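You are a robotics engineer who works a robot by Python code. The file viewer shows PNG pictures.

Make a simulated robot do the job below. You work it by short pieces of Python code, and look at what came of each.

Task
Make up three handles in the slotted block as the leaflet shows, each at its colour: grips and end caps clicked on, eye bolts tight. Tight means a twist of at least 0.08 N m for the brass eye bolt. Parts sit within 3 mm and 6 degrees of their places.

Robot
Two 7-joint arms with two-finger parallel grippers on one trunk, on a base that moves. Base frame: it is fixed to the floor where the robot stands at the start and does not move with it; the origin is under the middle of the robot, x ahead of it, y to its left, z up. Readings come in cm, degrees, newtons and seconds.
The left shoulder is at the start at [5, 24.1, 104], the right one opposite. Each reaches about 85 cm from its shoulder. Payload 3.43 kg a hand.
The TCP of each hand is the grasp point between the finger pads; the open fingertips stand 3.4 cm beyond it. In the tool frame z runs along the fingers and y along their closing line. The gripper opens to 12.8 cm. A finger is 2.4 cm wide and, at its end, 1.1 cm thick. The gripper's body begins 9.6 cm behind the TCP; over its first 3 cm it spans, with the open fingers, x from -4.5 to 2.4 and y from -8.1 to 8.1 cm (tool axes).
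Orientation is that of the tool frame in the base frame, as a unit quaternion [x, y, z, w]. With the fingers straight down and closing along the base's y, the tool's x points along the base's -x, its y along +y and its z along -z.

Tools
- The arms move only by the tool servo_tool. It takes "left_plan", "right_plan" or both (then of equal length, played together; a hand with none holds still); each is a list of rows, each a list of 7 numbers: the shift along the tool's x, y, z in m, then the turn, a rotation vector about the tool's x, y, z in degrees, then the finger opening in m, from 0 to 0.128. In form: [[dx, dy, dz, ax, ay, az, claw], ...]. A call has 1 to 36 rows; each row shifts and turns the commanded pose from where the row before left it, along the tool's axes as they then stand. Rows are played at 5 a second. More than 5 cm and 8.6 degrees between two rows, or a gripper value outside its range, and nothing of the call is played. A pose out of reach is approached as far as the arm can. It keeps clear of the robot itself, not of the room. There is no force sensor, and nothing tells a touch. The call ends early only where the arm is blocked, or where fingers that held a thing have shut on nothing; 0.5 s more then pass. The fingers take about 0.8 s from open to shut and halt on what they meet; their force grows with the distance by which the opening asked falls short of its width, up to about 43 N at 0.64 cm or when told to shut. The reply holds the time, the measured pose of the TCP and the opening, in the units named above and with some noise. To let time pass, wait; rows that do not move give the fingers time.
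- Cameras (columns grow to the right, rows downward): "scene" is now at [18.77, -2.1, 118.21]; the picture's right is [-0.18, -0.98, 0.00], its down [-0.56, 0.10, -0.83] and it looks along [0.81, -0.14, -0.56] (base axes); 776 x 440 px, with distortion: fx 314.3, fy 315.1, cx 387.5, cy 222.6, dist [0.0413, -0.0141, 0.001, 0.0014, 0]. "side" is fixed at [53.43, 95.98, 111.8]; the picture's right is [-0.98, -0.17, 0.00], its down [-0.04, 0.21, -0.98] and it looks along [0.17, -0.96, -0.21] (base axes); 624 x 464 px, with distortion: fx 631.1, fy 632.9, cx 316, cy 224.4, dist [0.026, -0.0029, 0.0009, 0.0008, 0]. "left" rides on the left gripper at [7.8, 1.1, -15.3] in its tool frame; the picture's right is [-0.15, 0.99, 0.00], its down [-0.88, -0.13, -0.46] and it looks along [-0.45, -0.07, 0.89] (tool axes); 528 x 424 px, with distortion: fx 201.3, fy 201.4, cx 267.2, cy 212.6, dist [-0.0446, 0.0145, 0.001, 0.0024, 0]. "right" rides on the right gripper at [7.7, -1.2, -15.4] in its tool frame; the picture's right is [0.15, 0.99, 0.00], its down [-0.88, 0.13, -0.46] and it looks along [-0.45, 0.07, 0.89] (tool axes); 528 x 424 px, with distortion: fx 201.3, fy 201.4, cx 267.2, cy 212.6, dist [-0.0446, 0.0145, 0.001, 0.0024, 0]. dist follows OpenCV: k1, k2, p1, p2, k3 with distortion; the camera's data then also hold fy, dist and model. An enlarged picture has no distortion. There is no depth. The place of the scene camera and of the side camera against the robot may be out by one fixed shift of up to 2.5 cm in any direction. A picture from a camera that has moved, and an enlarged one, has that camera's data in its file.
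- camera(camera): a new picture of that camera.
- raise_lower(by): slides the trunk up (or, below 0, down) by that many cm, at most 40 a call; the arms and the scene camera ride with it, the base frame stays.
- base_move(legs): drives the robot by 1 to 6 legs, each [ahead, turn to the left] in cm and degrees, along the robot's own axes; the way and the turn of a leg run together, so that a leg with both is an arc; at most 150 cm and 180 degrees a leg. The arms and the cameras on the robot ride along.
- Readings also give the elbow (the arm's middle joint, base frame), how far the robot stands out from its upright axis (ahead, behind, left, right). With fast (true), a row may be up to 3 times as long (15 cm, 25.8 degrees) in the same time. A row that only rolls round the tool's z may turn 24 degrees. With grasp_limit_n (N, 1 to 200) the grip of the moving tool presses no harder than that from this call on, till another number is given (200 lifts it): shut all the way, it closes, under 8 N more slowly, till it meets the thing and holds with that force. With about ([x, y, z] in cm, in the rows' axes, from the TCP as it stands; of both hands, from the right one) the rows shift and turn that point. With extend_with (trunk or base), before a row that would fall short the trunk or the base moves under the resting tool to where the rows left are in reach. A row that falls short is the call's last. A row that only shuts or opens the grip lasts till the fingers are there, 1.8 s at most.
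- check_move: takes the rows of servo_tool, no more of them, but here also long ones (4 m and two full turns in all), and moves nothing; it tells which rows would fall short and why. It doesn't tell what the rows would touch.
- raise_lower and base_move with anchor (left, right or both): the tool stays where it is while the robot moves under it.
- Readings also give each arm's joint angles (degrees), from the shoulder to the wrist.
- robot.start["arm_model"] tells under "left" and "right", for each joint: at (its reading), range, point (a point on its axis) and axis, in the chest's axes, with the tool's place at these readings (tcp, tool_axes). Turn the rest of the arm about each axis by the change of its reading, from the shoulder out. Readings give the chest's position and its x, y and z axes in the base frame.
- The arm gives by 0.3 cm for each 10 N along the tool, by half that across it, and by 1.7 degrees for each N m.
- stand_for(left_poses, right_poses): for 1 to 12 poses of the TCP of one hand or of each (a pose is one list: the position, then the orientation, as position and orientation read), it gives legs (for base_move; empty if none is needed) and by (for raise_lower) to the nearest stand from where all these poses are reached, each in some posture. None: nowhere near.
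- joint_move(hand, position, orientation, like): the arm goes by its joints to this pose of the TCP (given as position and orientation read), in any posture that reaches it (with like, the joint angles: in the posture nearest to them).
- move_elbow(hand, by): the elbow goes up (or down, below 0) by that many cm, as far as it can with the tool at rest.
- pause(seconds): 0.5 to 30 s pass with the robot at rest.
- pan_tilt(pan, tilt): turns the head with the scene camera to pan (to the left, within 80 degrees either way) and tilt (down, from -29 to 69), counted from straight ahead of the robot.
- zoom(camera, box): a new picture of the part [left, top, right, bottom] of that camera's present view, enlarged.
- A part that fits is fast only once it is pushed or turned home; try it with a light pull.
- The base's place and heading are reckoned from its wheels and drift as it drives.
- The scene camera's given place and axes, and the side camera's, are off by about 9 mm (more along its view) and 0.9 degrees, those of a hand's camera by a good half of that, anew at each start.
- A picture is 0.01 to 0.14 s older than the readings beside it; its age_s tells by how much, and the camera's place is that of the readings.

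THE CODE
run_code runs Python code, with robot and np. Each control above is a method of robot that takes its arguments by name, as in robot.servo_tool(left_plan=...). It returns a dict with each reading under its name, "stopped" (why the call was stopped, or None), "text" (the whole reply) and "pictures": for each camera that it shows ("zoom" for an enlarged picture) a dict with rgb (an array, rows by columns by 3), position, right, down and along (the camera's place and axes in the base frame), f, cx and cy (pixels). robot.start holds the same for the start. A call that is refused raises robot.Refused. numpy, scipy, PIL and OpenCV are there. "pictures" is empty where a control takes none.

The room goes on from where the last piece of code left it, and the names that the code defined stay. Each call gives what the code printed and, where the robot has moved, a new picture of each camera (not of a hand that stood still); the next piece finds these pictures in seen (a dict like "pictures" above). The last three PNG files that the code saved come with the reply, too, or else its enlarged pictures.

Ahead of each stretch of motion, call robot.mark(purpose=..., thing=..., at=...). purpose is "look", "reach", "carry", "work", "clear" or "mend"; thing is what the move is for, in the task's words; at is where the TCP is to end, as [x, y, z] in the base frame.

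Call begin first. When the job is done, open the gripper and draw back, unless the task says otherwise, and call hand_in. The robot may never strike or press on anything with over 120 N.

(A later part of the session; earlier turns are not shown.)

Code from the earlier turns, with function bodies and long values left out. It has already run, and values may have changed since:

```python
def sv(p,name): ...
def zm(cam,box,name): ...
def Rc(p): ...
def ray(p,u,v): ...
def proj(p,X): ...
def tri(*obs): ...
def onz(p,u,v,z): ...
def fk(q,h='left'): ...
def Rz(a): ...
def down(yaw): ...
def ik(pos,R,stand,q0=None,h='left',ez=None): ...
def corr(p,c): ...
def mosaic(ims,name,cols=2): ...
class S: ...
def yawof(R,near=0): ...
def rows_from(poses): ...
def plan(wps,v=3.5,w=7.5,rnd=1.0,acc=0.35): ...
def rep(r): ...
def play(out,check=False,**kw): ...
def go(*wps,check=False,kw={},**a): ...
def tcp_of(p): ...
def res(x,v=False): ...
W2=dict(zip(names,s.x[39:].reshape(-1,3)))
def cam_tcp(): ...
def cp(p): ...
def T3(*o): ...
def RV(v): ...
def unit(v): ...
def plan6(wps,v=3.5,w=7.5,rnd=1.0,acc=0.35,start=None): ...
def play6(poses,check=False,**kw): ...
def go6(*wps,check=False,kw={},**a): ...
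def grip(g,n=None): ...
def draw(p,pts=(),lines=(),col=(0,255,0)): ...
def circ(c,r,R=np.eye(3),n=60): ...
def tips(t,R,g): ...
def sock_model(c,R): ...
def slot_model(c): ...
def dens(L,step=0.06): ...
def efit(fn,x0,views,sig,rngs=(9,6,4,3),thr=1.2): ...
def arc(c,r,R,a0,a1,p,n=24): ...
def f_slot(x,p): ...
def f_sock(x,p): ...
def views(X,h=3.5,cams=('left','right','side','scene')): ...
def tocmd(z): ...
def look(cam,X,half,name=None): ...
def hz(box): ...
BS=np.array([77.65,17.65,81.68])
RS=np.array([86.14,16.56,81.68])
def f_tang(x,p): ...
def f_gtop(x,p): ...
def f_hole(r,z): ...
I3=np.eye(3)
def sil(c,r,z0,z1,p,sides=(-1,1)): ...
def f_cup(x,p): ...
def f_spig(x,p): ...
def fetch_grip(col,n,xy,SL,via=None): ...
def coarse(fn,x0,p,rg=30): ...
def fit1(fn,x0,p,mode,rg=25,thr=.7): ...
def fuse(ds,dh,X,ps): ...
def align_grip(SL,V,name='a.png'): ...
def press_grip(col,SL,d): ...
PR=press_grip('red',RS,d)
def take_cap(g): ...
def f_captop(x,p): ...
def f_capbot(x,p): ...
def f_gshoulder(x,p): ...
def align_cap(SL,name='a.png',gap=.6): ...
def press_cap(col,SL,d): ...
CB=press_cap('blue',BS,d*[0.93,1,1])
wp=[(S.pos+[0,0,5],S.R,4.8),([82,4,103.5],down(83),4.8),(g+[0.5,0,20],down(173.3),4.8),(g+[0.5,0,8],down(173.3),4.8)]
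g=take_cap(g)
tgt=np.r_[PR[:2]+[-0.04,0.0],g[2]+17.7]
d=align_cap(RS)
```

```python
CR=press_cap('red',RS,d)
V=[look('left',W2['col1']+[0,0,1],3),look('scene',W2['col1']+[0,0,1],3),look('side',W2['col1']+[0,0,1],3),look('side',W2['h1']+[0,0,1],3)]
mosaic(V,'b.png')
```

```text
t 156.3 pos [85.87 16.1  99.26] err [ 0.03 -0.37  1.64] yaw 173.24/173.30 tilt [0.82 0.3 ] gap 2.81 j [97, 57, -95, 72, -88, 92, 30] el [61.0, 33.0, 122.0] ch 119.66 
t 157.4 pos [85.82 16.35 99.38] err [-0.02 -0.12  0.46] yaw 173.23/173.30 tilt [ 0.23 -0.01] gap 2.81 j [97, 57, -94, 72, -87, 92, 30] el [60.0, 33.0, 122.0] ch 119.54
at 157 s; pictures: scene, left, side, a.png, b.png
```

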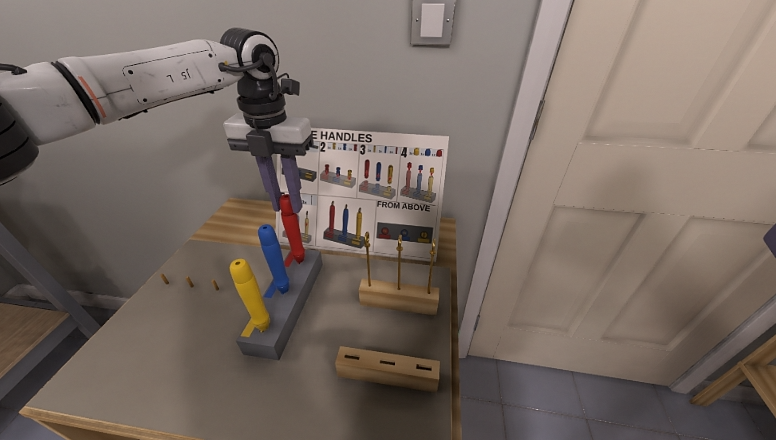

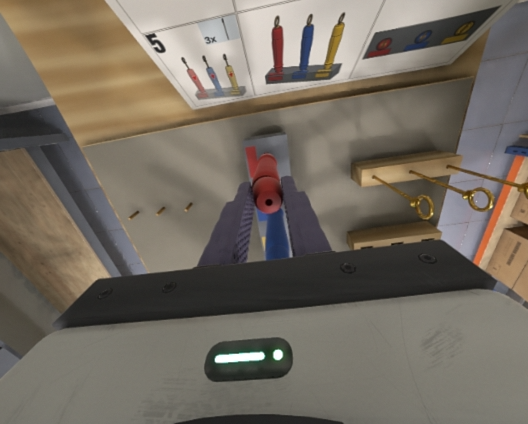

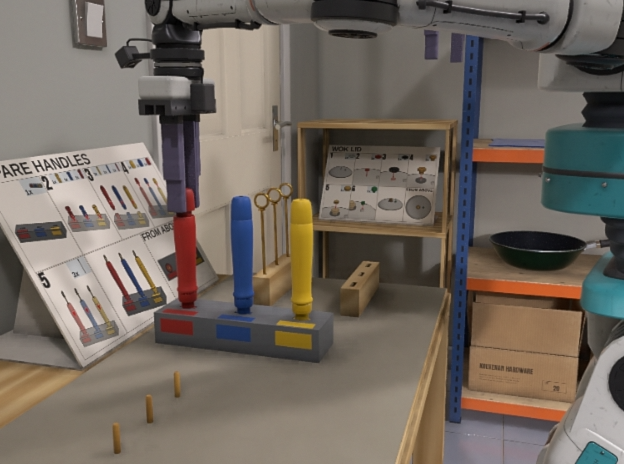

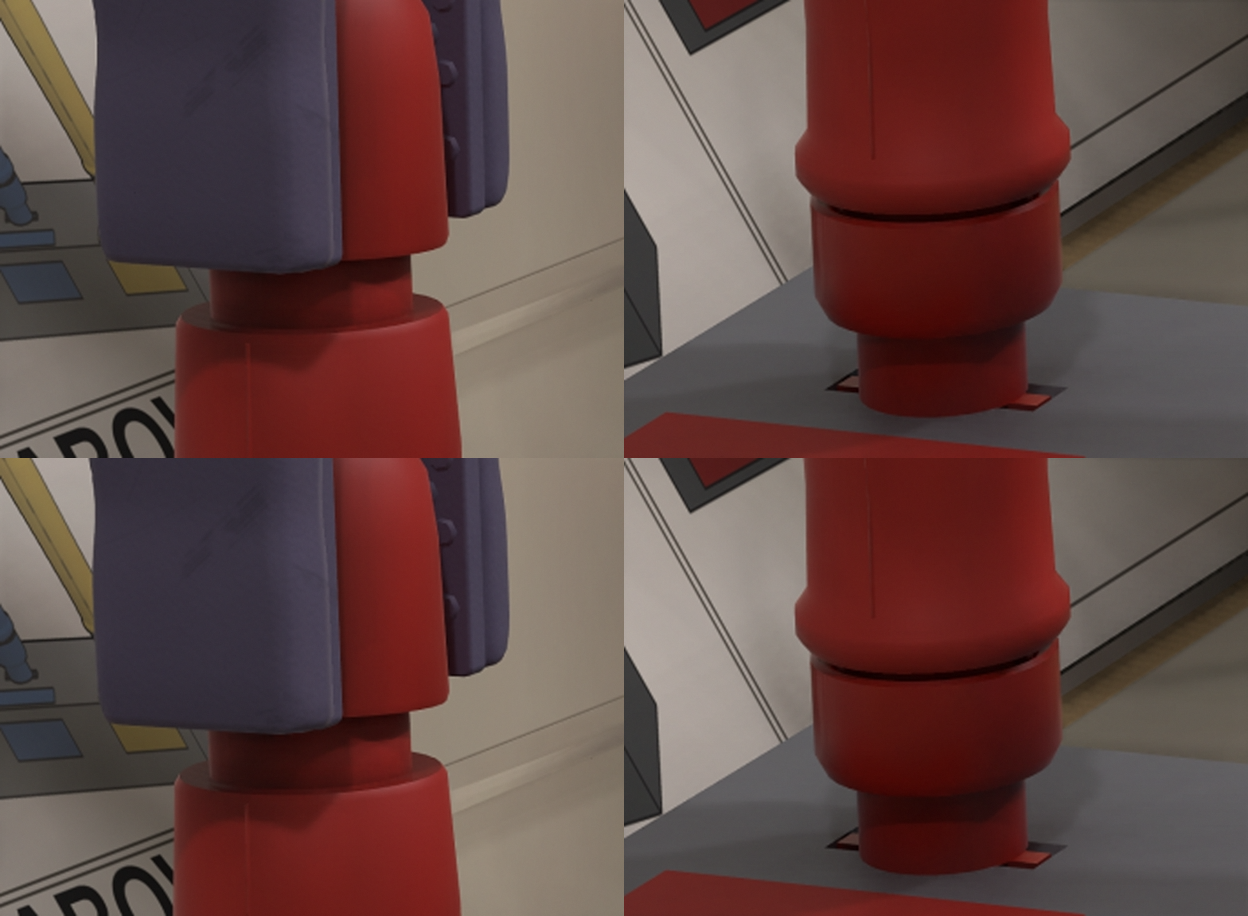

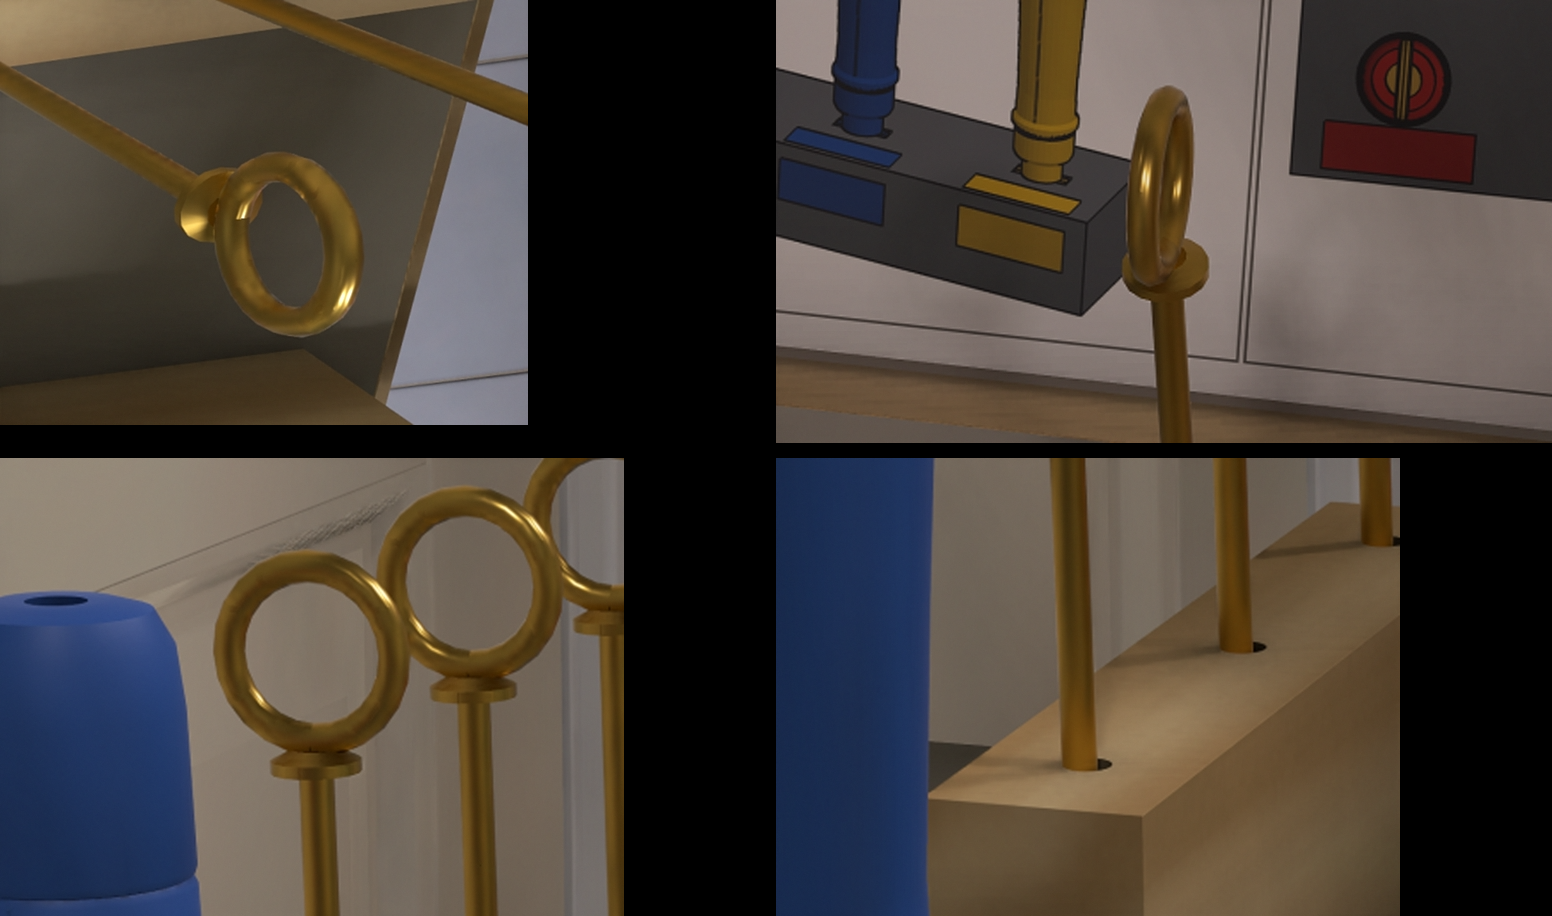

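```python
V=views(RS+[0,0,14.6],2.8,('left','right','side','scene'))
mosaic(V,'a.png')
```

```text
at 157 s; pictures: a.png
```

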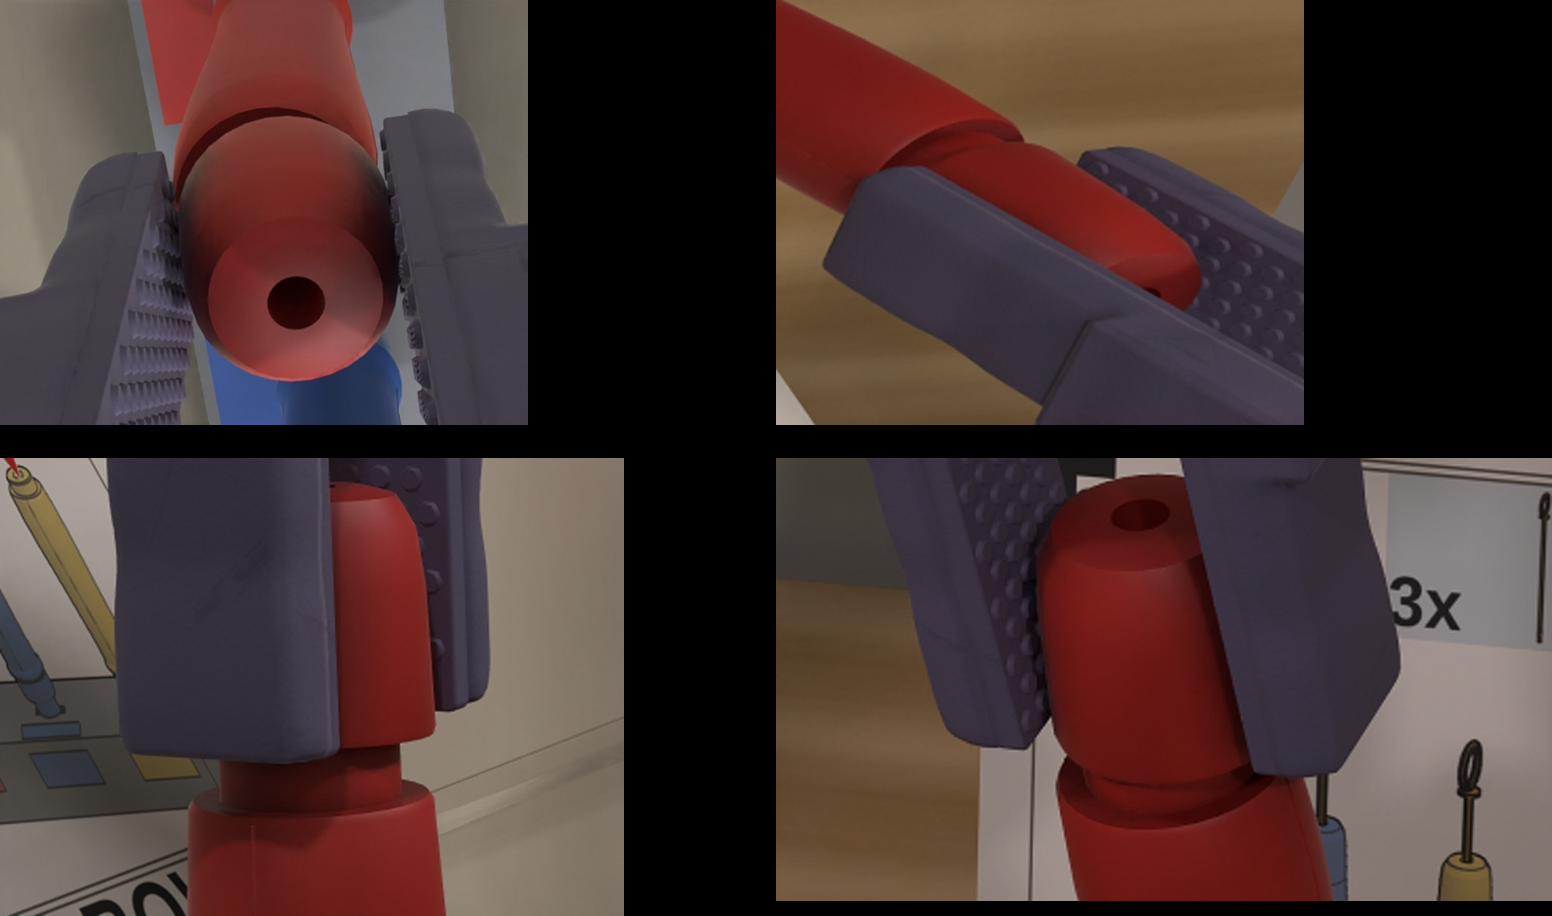

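```python
robot.mark(purpose='mend',thing='red end cap',at=list(CR))
go6((S.pos+[0,0.06,0.85],S.R,0),v=0.5)
d=align_cap(RS,'a.png',gap=.4)
V=views(RS+[0,0,15.2],2.8,('left','right','side','scene'))
mosaic(V,'b.png')
```

```text
t 158.5 pos [86.06 16.35 99.9 ] err [ 0.22 -0.18  0.13] yaw 173.35/173.30 tilt [ 0.11 -0.01] gap 2.81 j [97, 57, -94, 71, -87, 93, 30] el [61.0, 32.0, 122.0] ch 119.56 
  fit n 143 med 0.50 inl 0.84   fit n 48 med 0.26 inl 0.81 
side: grip top [ 0.01   0.004 14.082] cap-grip [0.035 0.014 0.576]
  fit n 46 med 0.46 inl 0.78   fit n 24 med 0.15 inl 1.00 
hand: cap-grip [ 0.103 -0.187  3.546] cap-tcp [-0.108 -0.073 -0.7  ]
fused [ 0.113 -0.187]
at 159 s; pictures: scene, left, side, a.png, b.png
```

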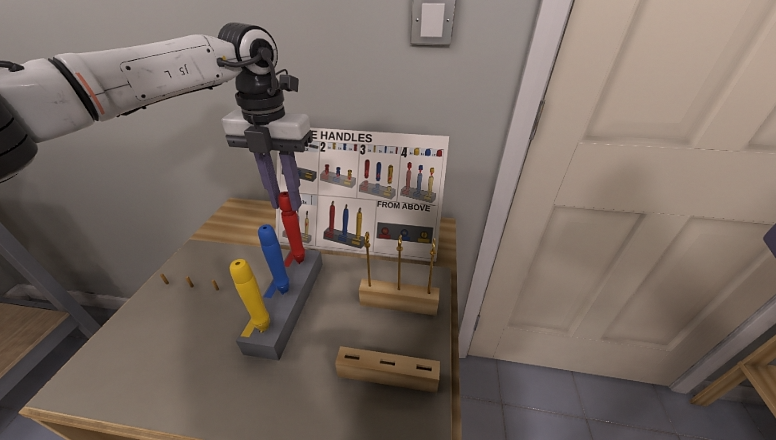

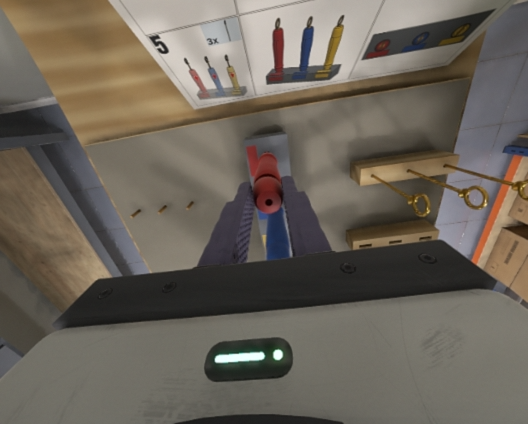

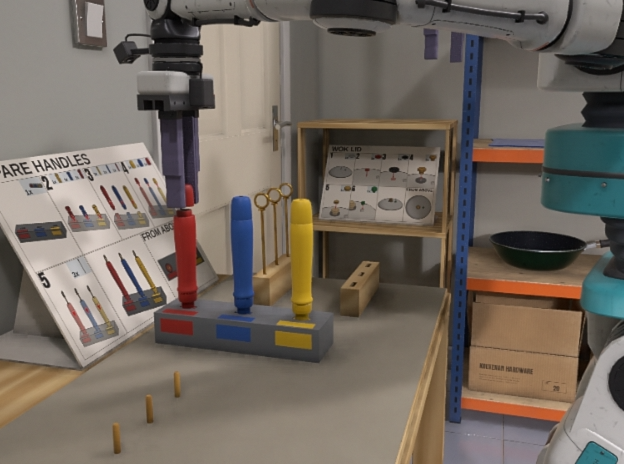

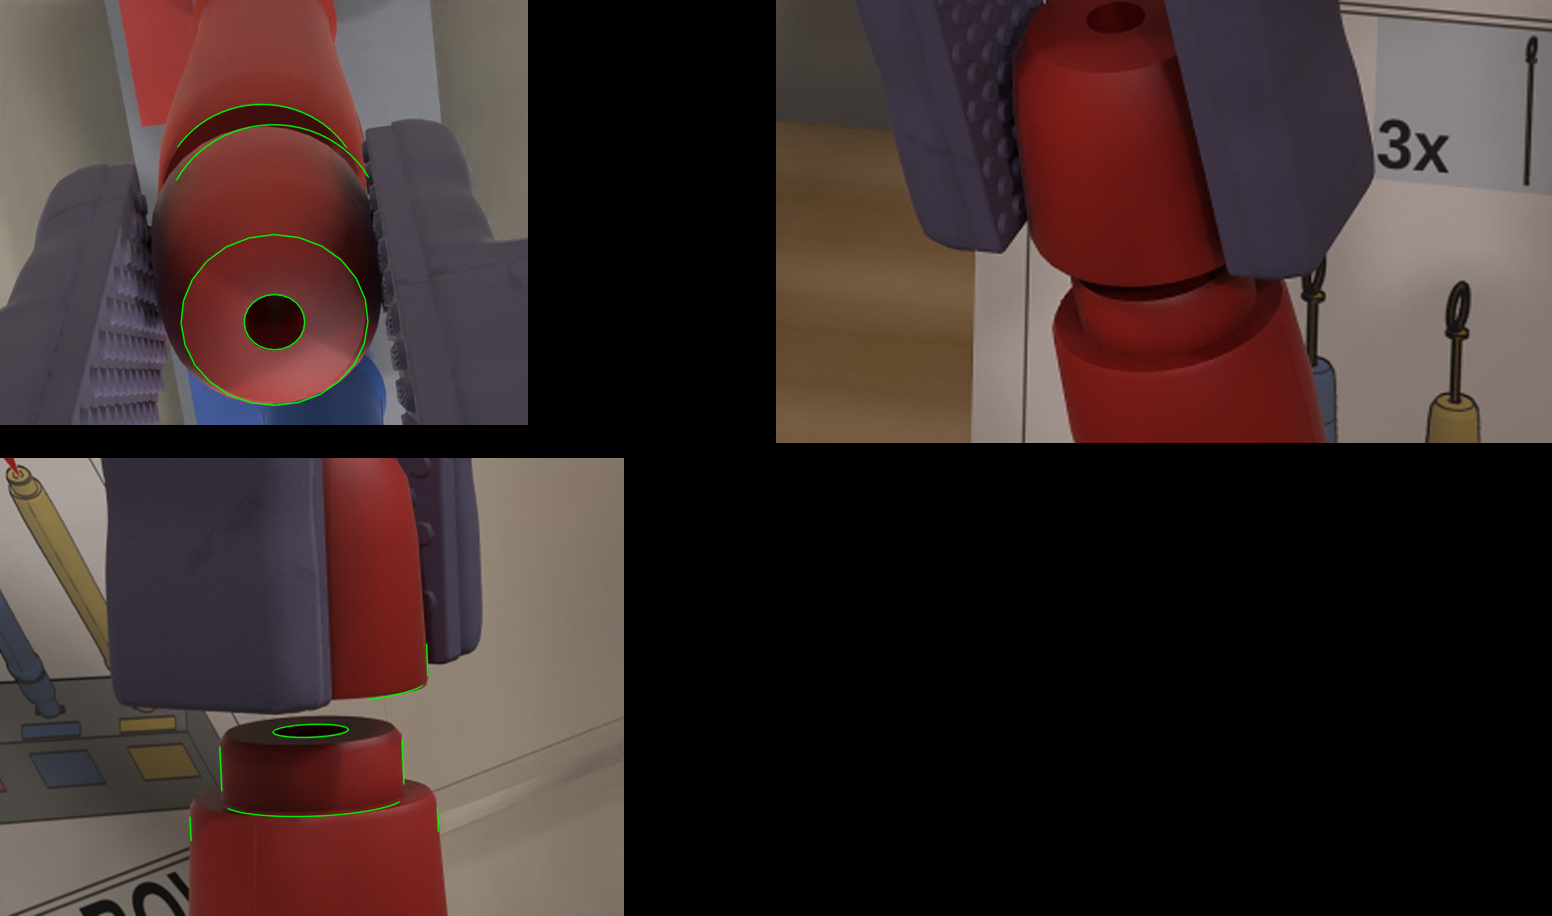

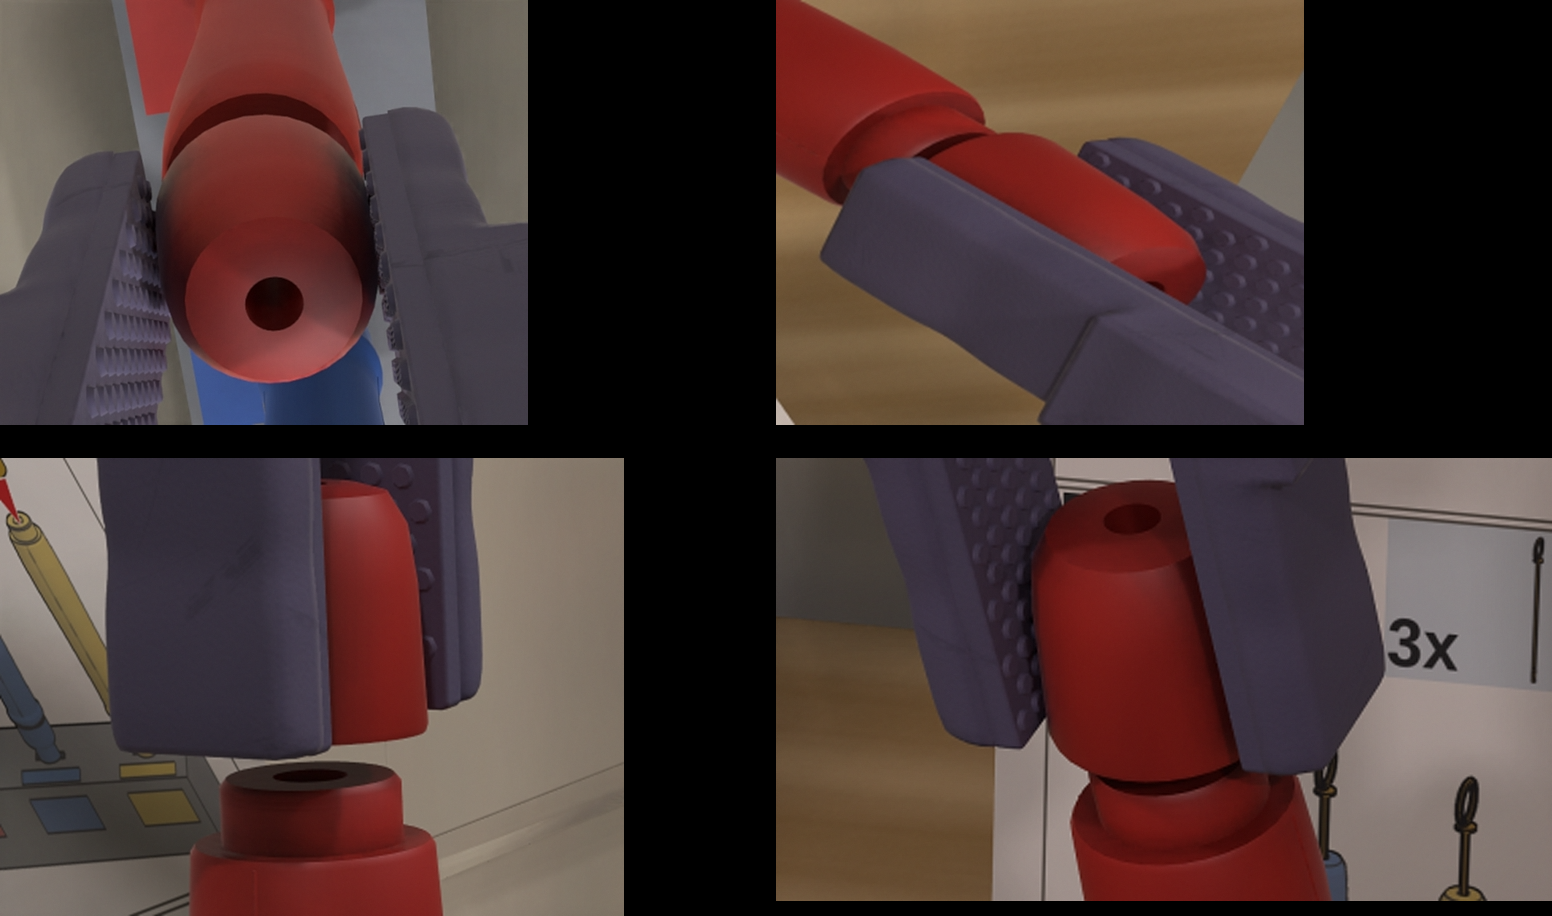

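```python
def f_capedge(x,p): return [arc(np.array(x[:3]),1.46,I3,-60,60,p)]
def cap_state(SL,gap,dz=0.6):
    V=views(SL+[0,0,14.8],2.8,('left','scene','side'))
    zc=S.pos[2]-dz; c0=S.pos+S.R@[0,0,dz+2.97]
    top=fit1(f_captop,[*S.pos[:2],zc],V[0],'z',thr=1); bot=fit1(f_capedge,[c0[0]-0.05,c0[1]+.06,zc-2.97],V[0],'z',rg=7)
    ch=fit1(f_gshoulder,[bot[0]-.05,bot[1],zc-2.97-gap],V[0],'z',rg=7)
    c=fit1(f_gshoulder,SL+[0,0,14.1],V[2],'v',rg=15); s=fit1(f_capbot,c+[0,0,gap],V[2],'v',rg=15)
    print('\ntop-bot',top-bot,'hand bot-grip',bot-ch,'side',s-c)
    mosaic([draw(V[0],[],f_gshoulder(ch,V[0])+f_captop(top,V[0])+f_capedge(bot,V[0])),V[1],draw(V[2],[],f_gshoulder(c,V[2])+f_capbot(s,V[2])),V[0]],'a.png')
    d=fuse(s-c,bot-ch,c,V[2]); print('fused',d); return top,bot,np.r_[d,(s-c)[2]]
top,bot,d=cap_state(RS,0.53)
a=unit(top-bot); rv=np.degrees(np.cross(a,[0,0,1])); xt=S.R[:,0]; rv=xt*(rv@xt); print(rv)
assert 2<np.linalg.norm(rv)<4.5 and np.linalg.norm(d[:2])<0.15
bT=S.R.T@(bot-S.pos); Rn=RV(rv)@S.R
go6((bot-[d[0],d[1],0.3]-Rn@bT,Rn,0),v=0.3,w=1.5)
top,bot,d=cap_state(RS,0.23)
```

```text
fit n 46 med 0.52 inl 0.80   fit n 24 med 0.15 inl 1.00   fit n 24 med 0.25 inl 1.00   fit n 142 med 0.52 inl 0.87   fit n 48 med 0.30 inl 0.83 
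top-bot [ 0.008 -0.134  2.97 ] hand bot-grip [ 0.098 -0.05   0.53 ] side [0.036 0.014 0.576]
fused [ 0.067 -0.049]
[-2.524  0.296 -0.   ]
t 159.6 pos [85.81 16.67 99.65] err [ 0.01 -0.07  0.18] yaw 173.24/173.30 tilt [-0.38 -2.5 ] gap 2.81 j [96, 58, -94, 71, -85, 92, 28] el [60.0, 33.0, 122.0] ch 119.56 
  fit n 46 med 0.25 inl 0.78   fit n 24 med 0.21 inl 1.00   fit n 24 med 0.25 inl 1.00   fit n 140 med 0.51 inl 0.74   fit n 48 med 0.26 inl 0.98 
top-bot [ 0.023 -0.017  2.97 ] hand bot-grip [ 0.045 -0.019  0.23 ] side [-0.005 -0.002  0.296]
fused [ 0.008 -0.017]
at 160 s; pictures: scene, left, side, a.png
```

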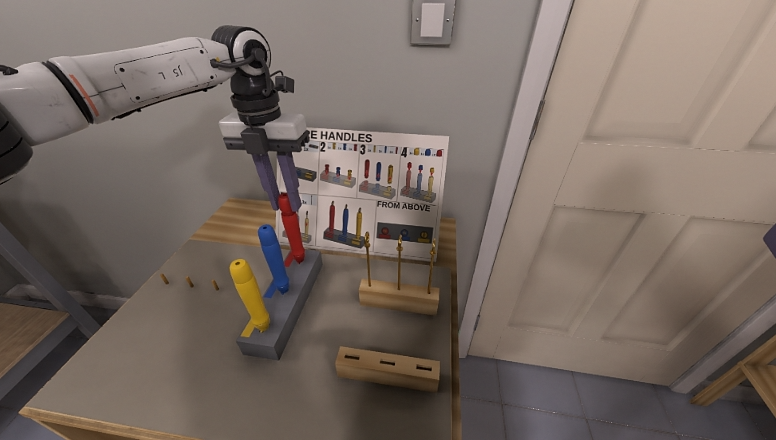

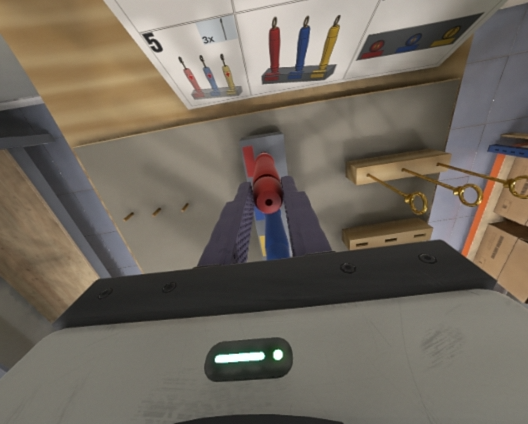

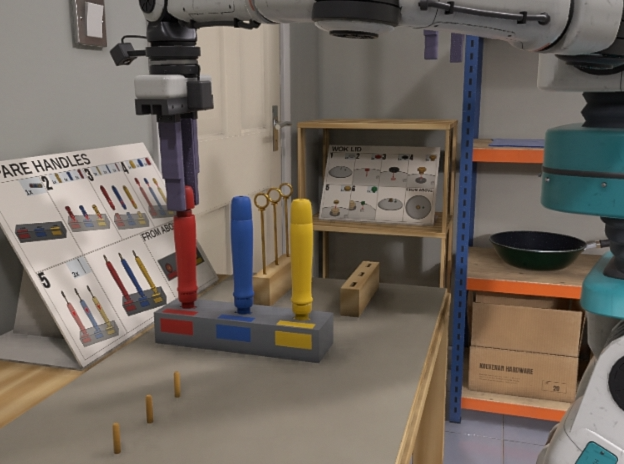

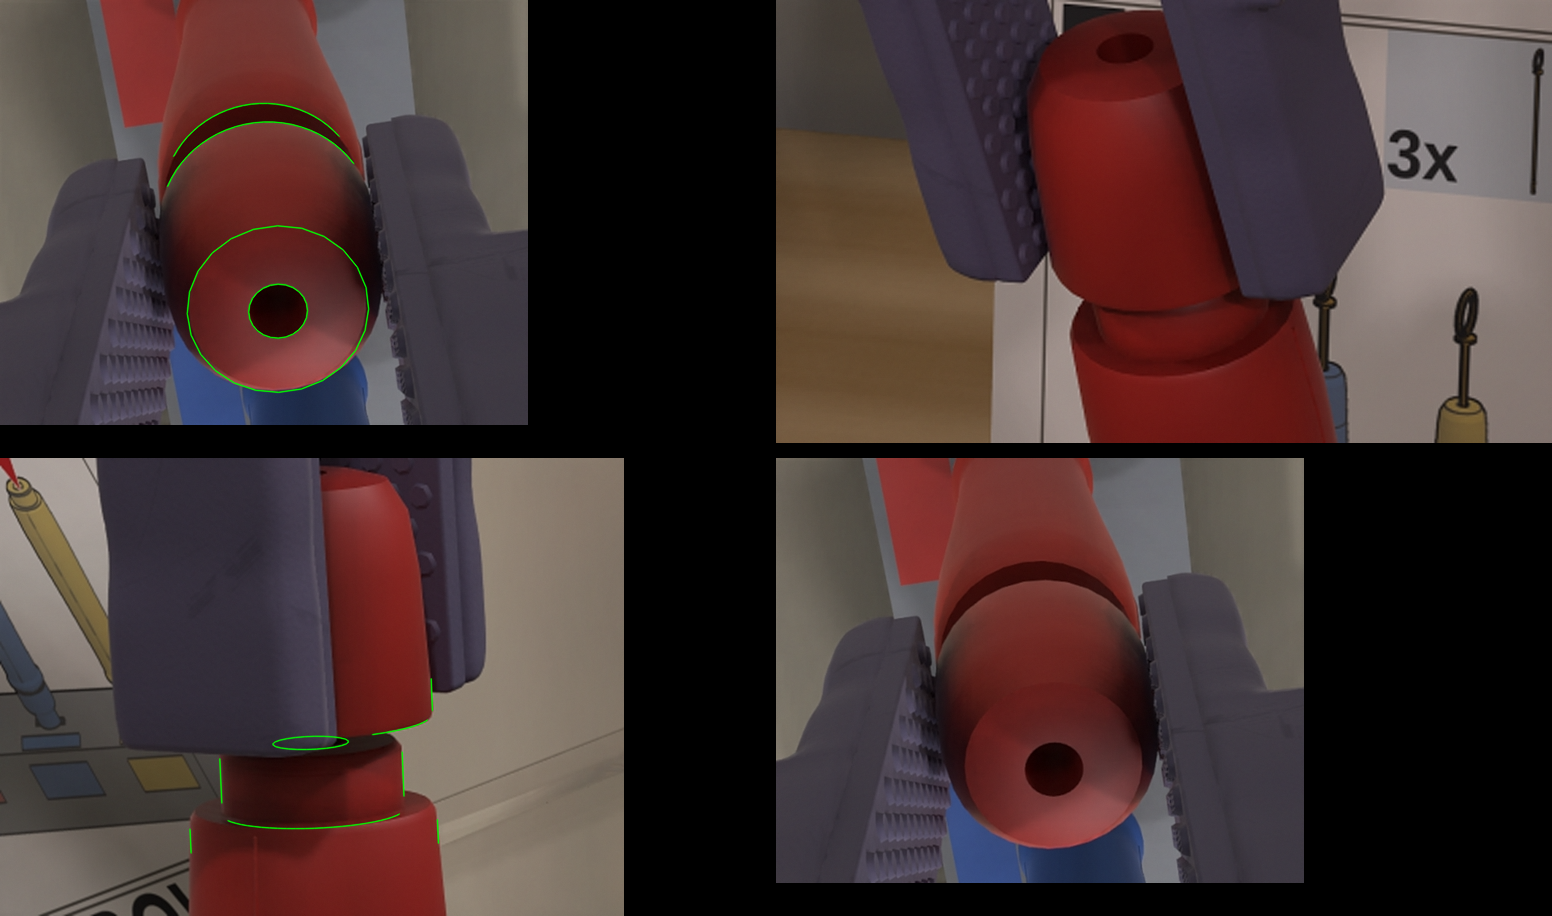

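```python
p=S.pos-[d[0],d[1]-0.01,0]; zh=p[2]-d[2]-0.8
go6(([p[0],p[1],zh+0.35],S.R,0),v=0.3)
mosaic(views(RS+[0,0,14.6],2.8,('left','right','side','scene')),'a.png')
```

```text
t 161.0 pos [85.89 16.62 98.98] err [ 0.1  -0.15  0.25] yaw 173.35/173.30 tilt [-0.48 -2.27] gap 2.81 j [96, 58, -94, 71, -85, 91, 28] el [60.0, 33.0, 121.0] ch 119.56
at 161 s; pictures: scene, left, side, a.png
```

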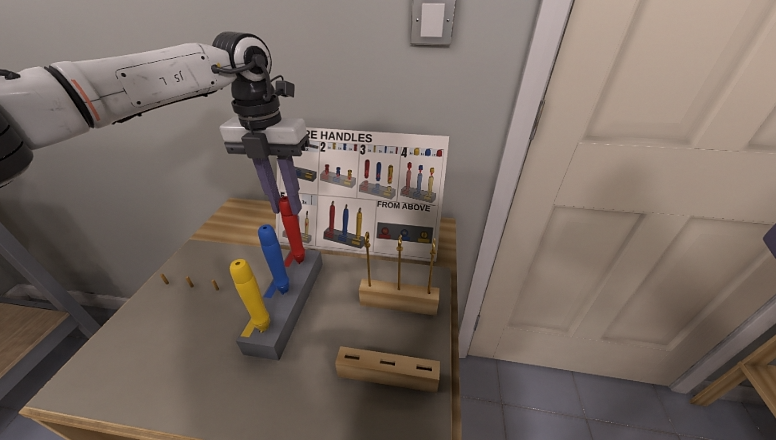

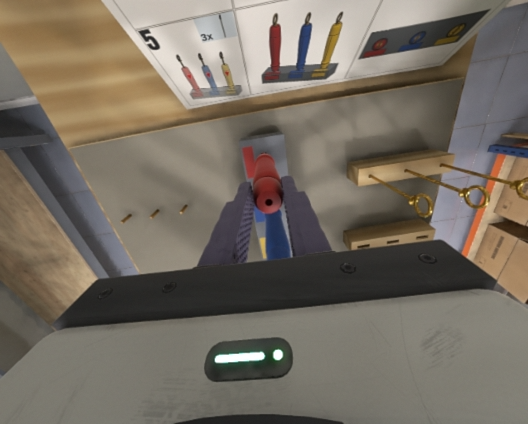

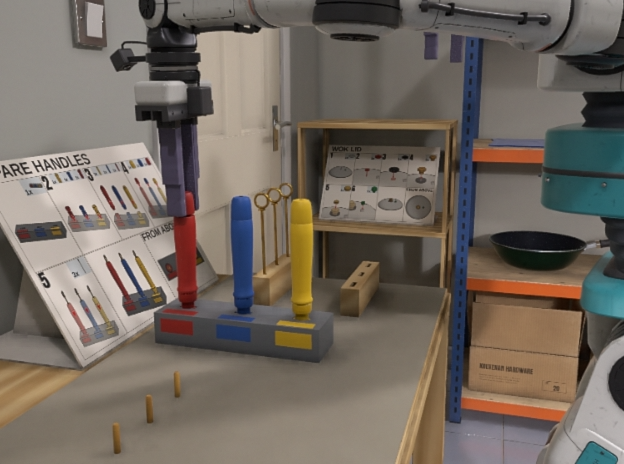

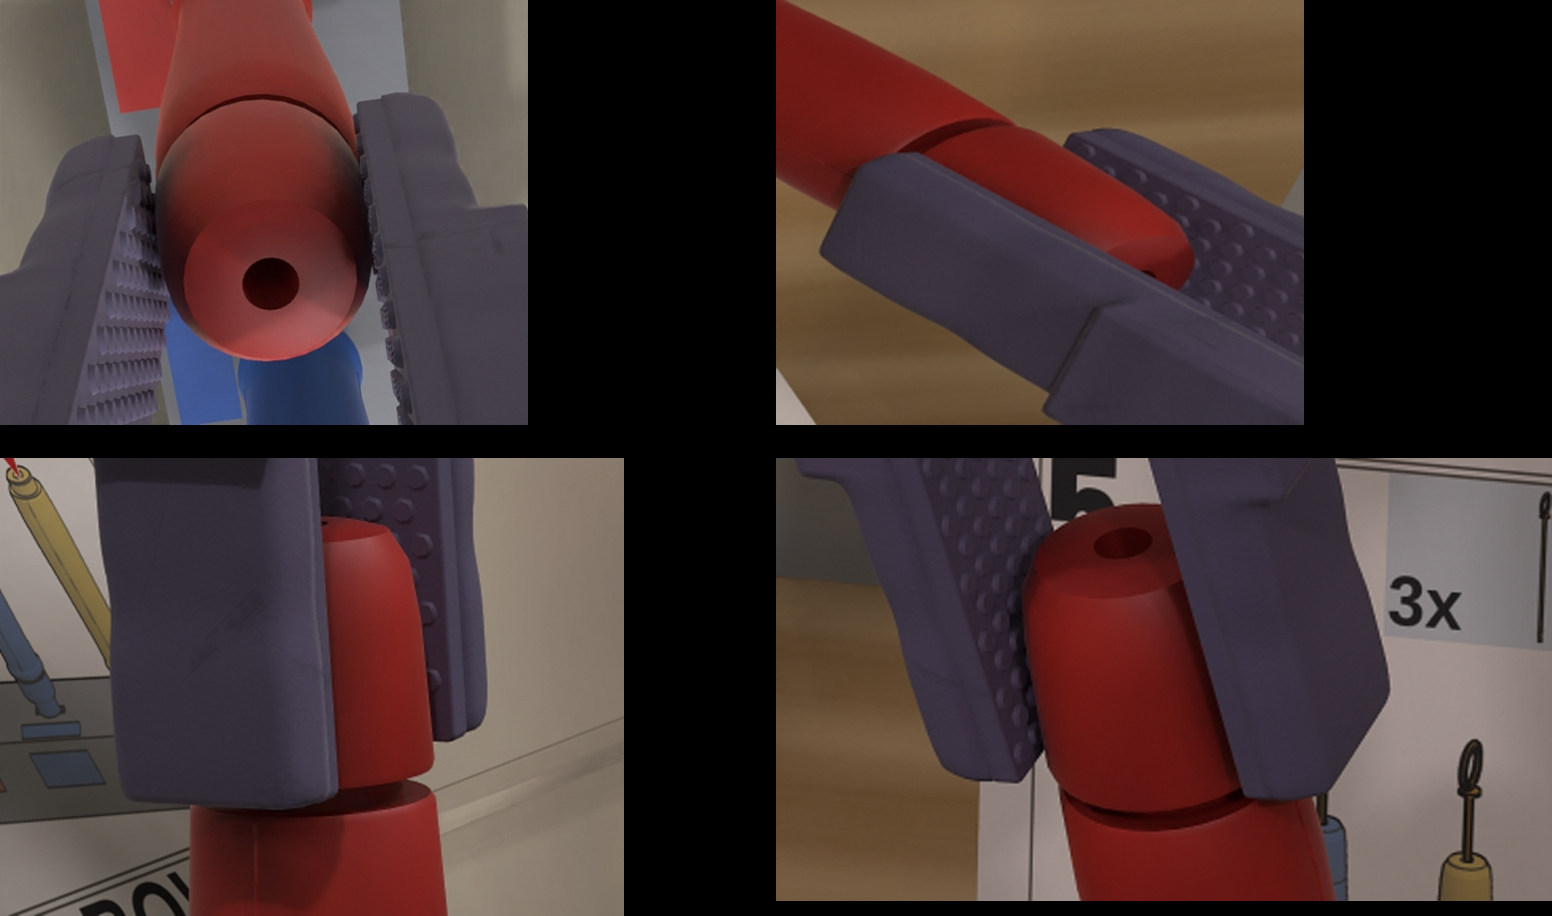

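```python
robot.mark(purpose='work',thing='red end cap',at=[p[0],p[1],zh])
go6(([p[0],p[1],zh-0.85],S.R,0),v=0.42)
K=[look('side',RS+[0,0,14.2],2.5),look('side',RS+[0,0,1.8],2.5)]
go6(([p[0],p[1],zh+0.45],S.R,0),v=0.6)
K+=[look('side',RS+[0,0,14.2],2.5),look('side',RS+[0,0,1.8],2.5)]
mosaic(K,'a.png'); CR=np.array([p[0],p[1],zh])
```

```text
t 162.3 pos [85.93 16.43 98.59] err [ 0.14 -0.34  1.06] yaw 173.22/173.30 tilt [ 0.07 -2.64] gap 2.81 j [95, 58, -93, 71, -86, 90, 28] el [60.0, 33.0, 121.0] ch 119.57 
t 163.5 pos [85.87 16.59 98.79] err [ 0.08 -0.18 -0.04] yaw 173.35/173.30 tilt [-0.38 -2.62] gap 2.81 j [96, 58, -93, 71, -85, 91, 28] el [60.0, 33.0, 121.0] ch 119.38
at 164 s; pictures: scene, side, a.png
```

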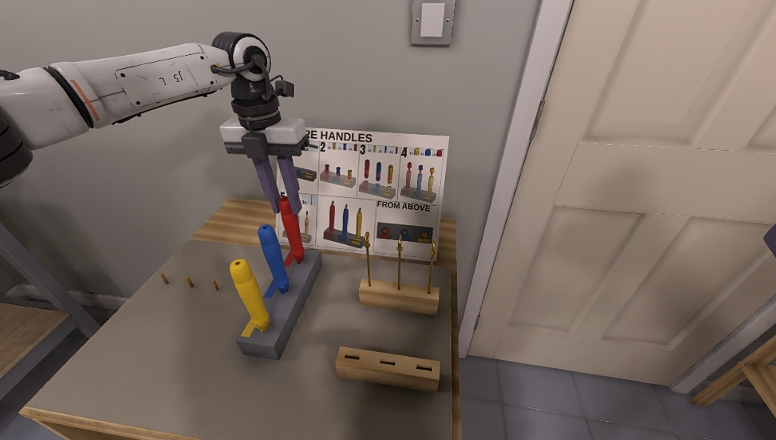

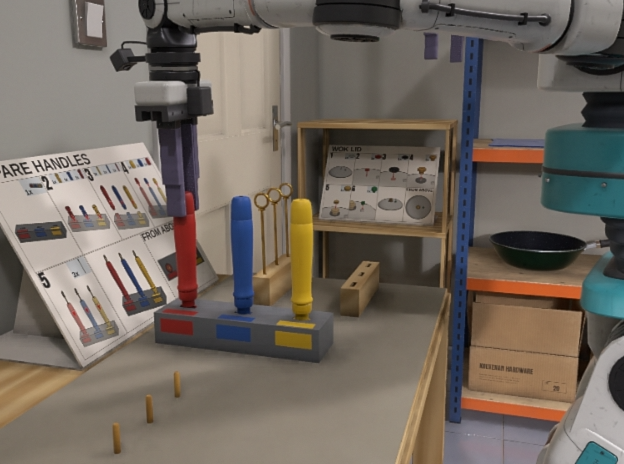

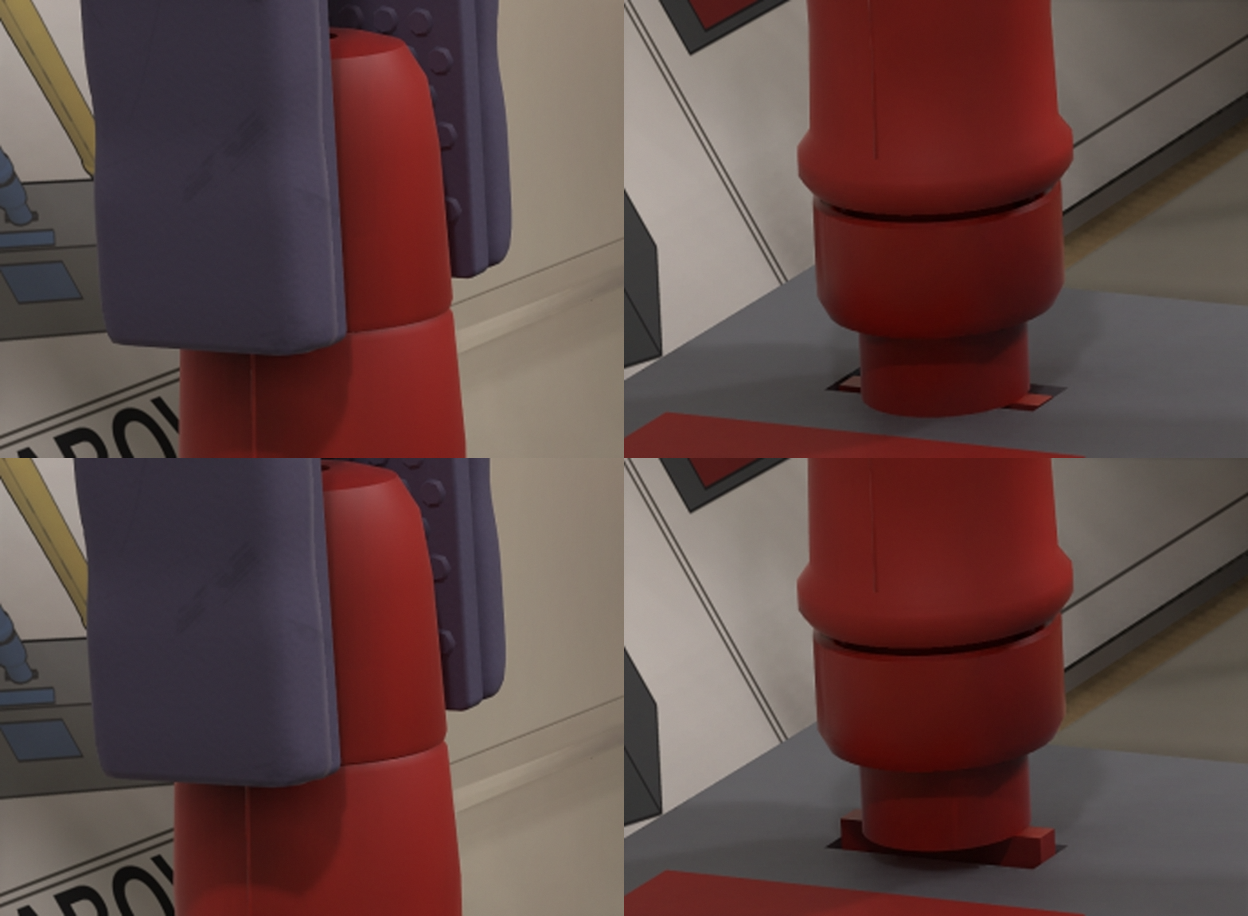

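```python
go6((CR+[0,0,0.08],S.R,0),v=0.5)
robot.mark(purpose='clear',thing='red end cap',at=list(CR+[0,0,4.5]))
grip(4.4)
def bolt_pose(i,yaw=173.3):
    a=unit(W2['col%d'%i]-W2['h%d'%i]-[0.08,0,0]); ring=W2['col%d'%i]+1.5*a
    R=RV(np.degrees(np.cross([0,0,1],a)))@down(yaw); return ring,a,R
ring,a,R=bolt_pose(1); boff=np.array([-0.2,0.03,-0.1]); g=ring+2.35*a+boff; print(ring,np.degrees(a))
robot.mark(purpose='reach',thing='eye bolt for the red handle',at=list(g))
go6((S.pos+[0,0,4.6],down(173.3),4.4),(g+5.5*a,R,2.6),(g+2.8*a,R,2.6),v=3,rnd=0.6)
def f_ring(x,p,yaw=-6.7,lean=None):
    c=np.array(x[:3]); Rr=Rz(yaw)@np.array([[1,0,0],[0,0,-1],[0,1,0.]]); o=cp(p)['position']
    t=np.linspace(0,2*np.pi,37); P=c+1.075*(np.outer(np.cos(t),Rr[:,0])+np.outer(np.sin(t),Rr[:,1])); T=-np.outer(np.sin(t),Rr[:,0])+np.outer(np.cos(t),Rr[:,1])
    N=np.cross(T,P-o); N/=np.linalg.norm(N,axis=1)[:,None]
    return [P+0.2*N,P-0.2*N]
V=views(ring+[0,0,0.5],2.8,('left','scene','side'))
rs_=fit1(f_ring,ring,V[2],'v'); print('side',rs_-ring)
rh=fit1(f_ring,[ring[0]+boff[0],ring[1]+boff[1],rs_[2]+boff[2]],V[0],'z'); print('hand',rh-ring)
mosaic([draw(V[0],[],f_ring(rh,V[0])+tips(S.pos,S.R,S.mgap)),V[1],draw(V[2],[],f_ring(rs_,V[2])+tips(S.pos-boff,S.R,S.mgap)),V[0]],'a.png')
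```

```text
t 164.6 pos [85.87 16.47 98.48] err [ 0.08 -0.3   0.02] yaw 173.23/173.30 tilt [-0.26 -2.4 ] gap 2.81 j [95, 58, -93, 71, -86, 91, 28] el [60.0, 33.0, 121.0] ch 119.39 
t 165.3 pos [85.88 16.5  98.47] err [ 0.09 -0.27  0.01] yaw 173.23/173.30 tilt [-0.26 -2.51] gap 4.4 j [95, 58, -93, 71, -86, 91, 28] el [60.0, 33.0, 121.0] ch 119.39 
[79.246  0.271 94.577] [ 1.292  0.365 57.28 ]
t 167.9 pos [79.24  0.15 99.75] err [ 0.08 -0.18  0.12] yaw 173.35/173.31 tilt [-1.06 -0.4 ] gap 2.57 j [97, 43, -92, 82, -84, 93, 55] el [63.0, 26.0, 122.0] ch 118.98 
  fit n 54 med 0.83 inl 0.61 side [ 0.079  0.02  -0.059]
  fit n 58 med 1.01 inl 0.52 hand [-0.076 -0.018 -0.159]
at 168 s; pictures: scene, left, side, a.png
```

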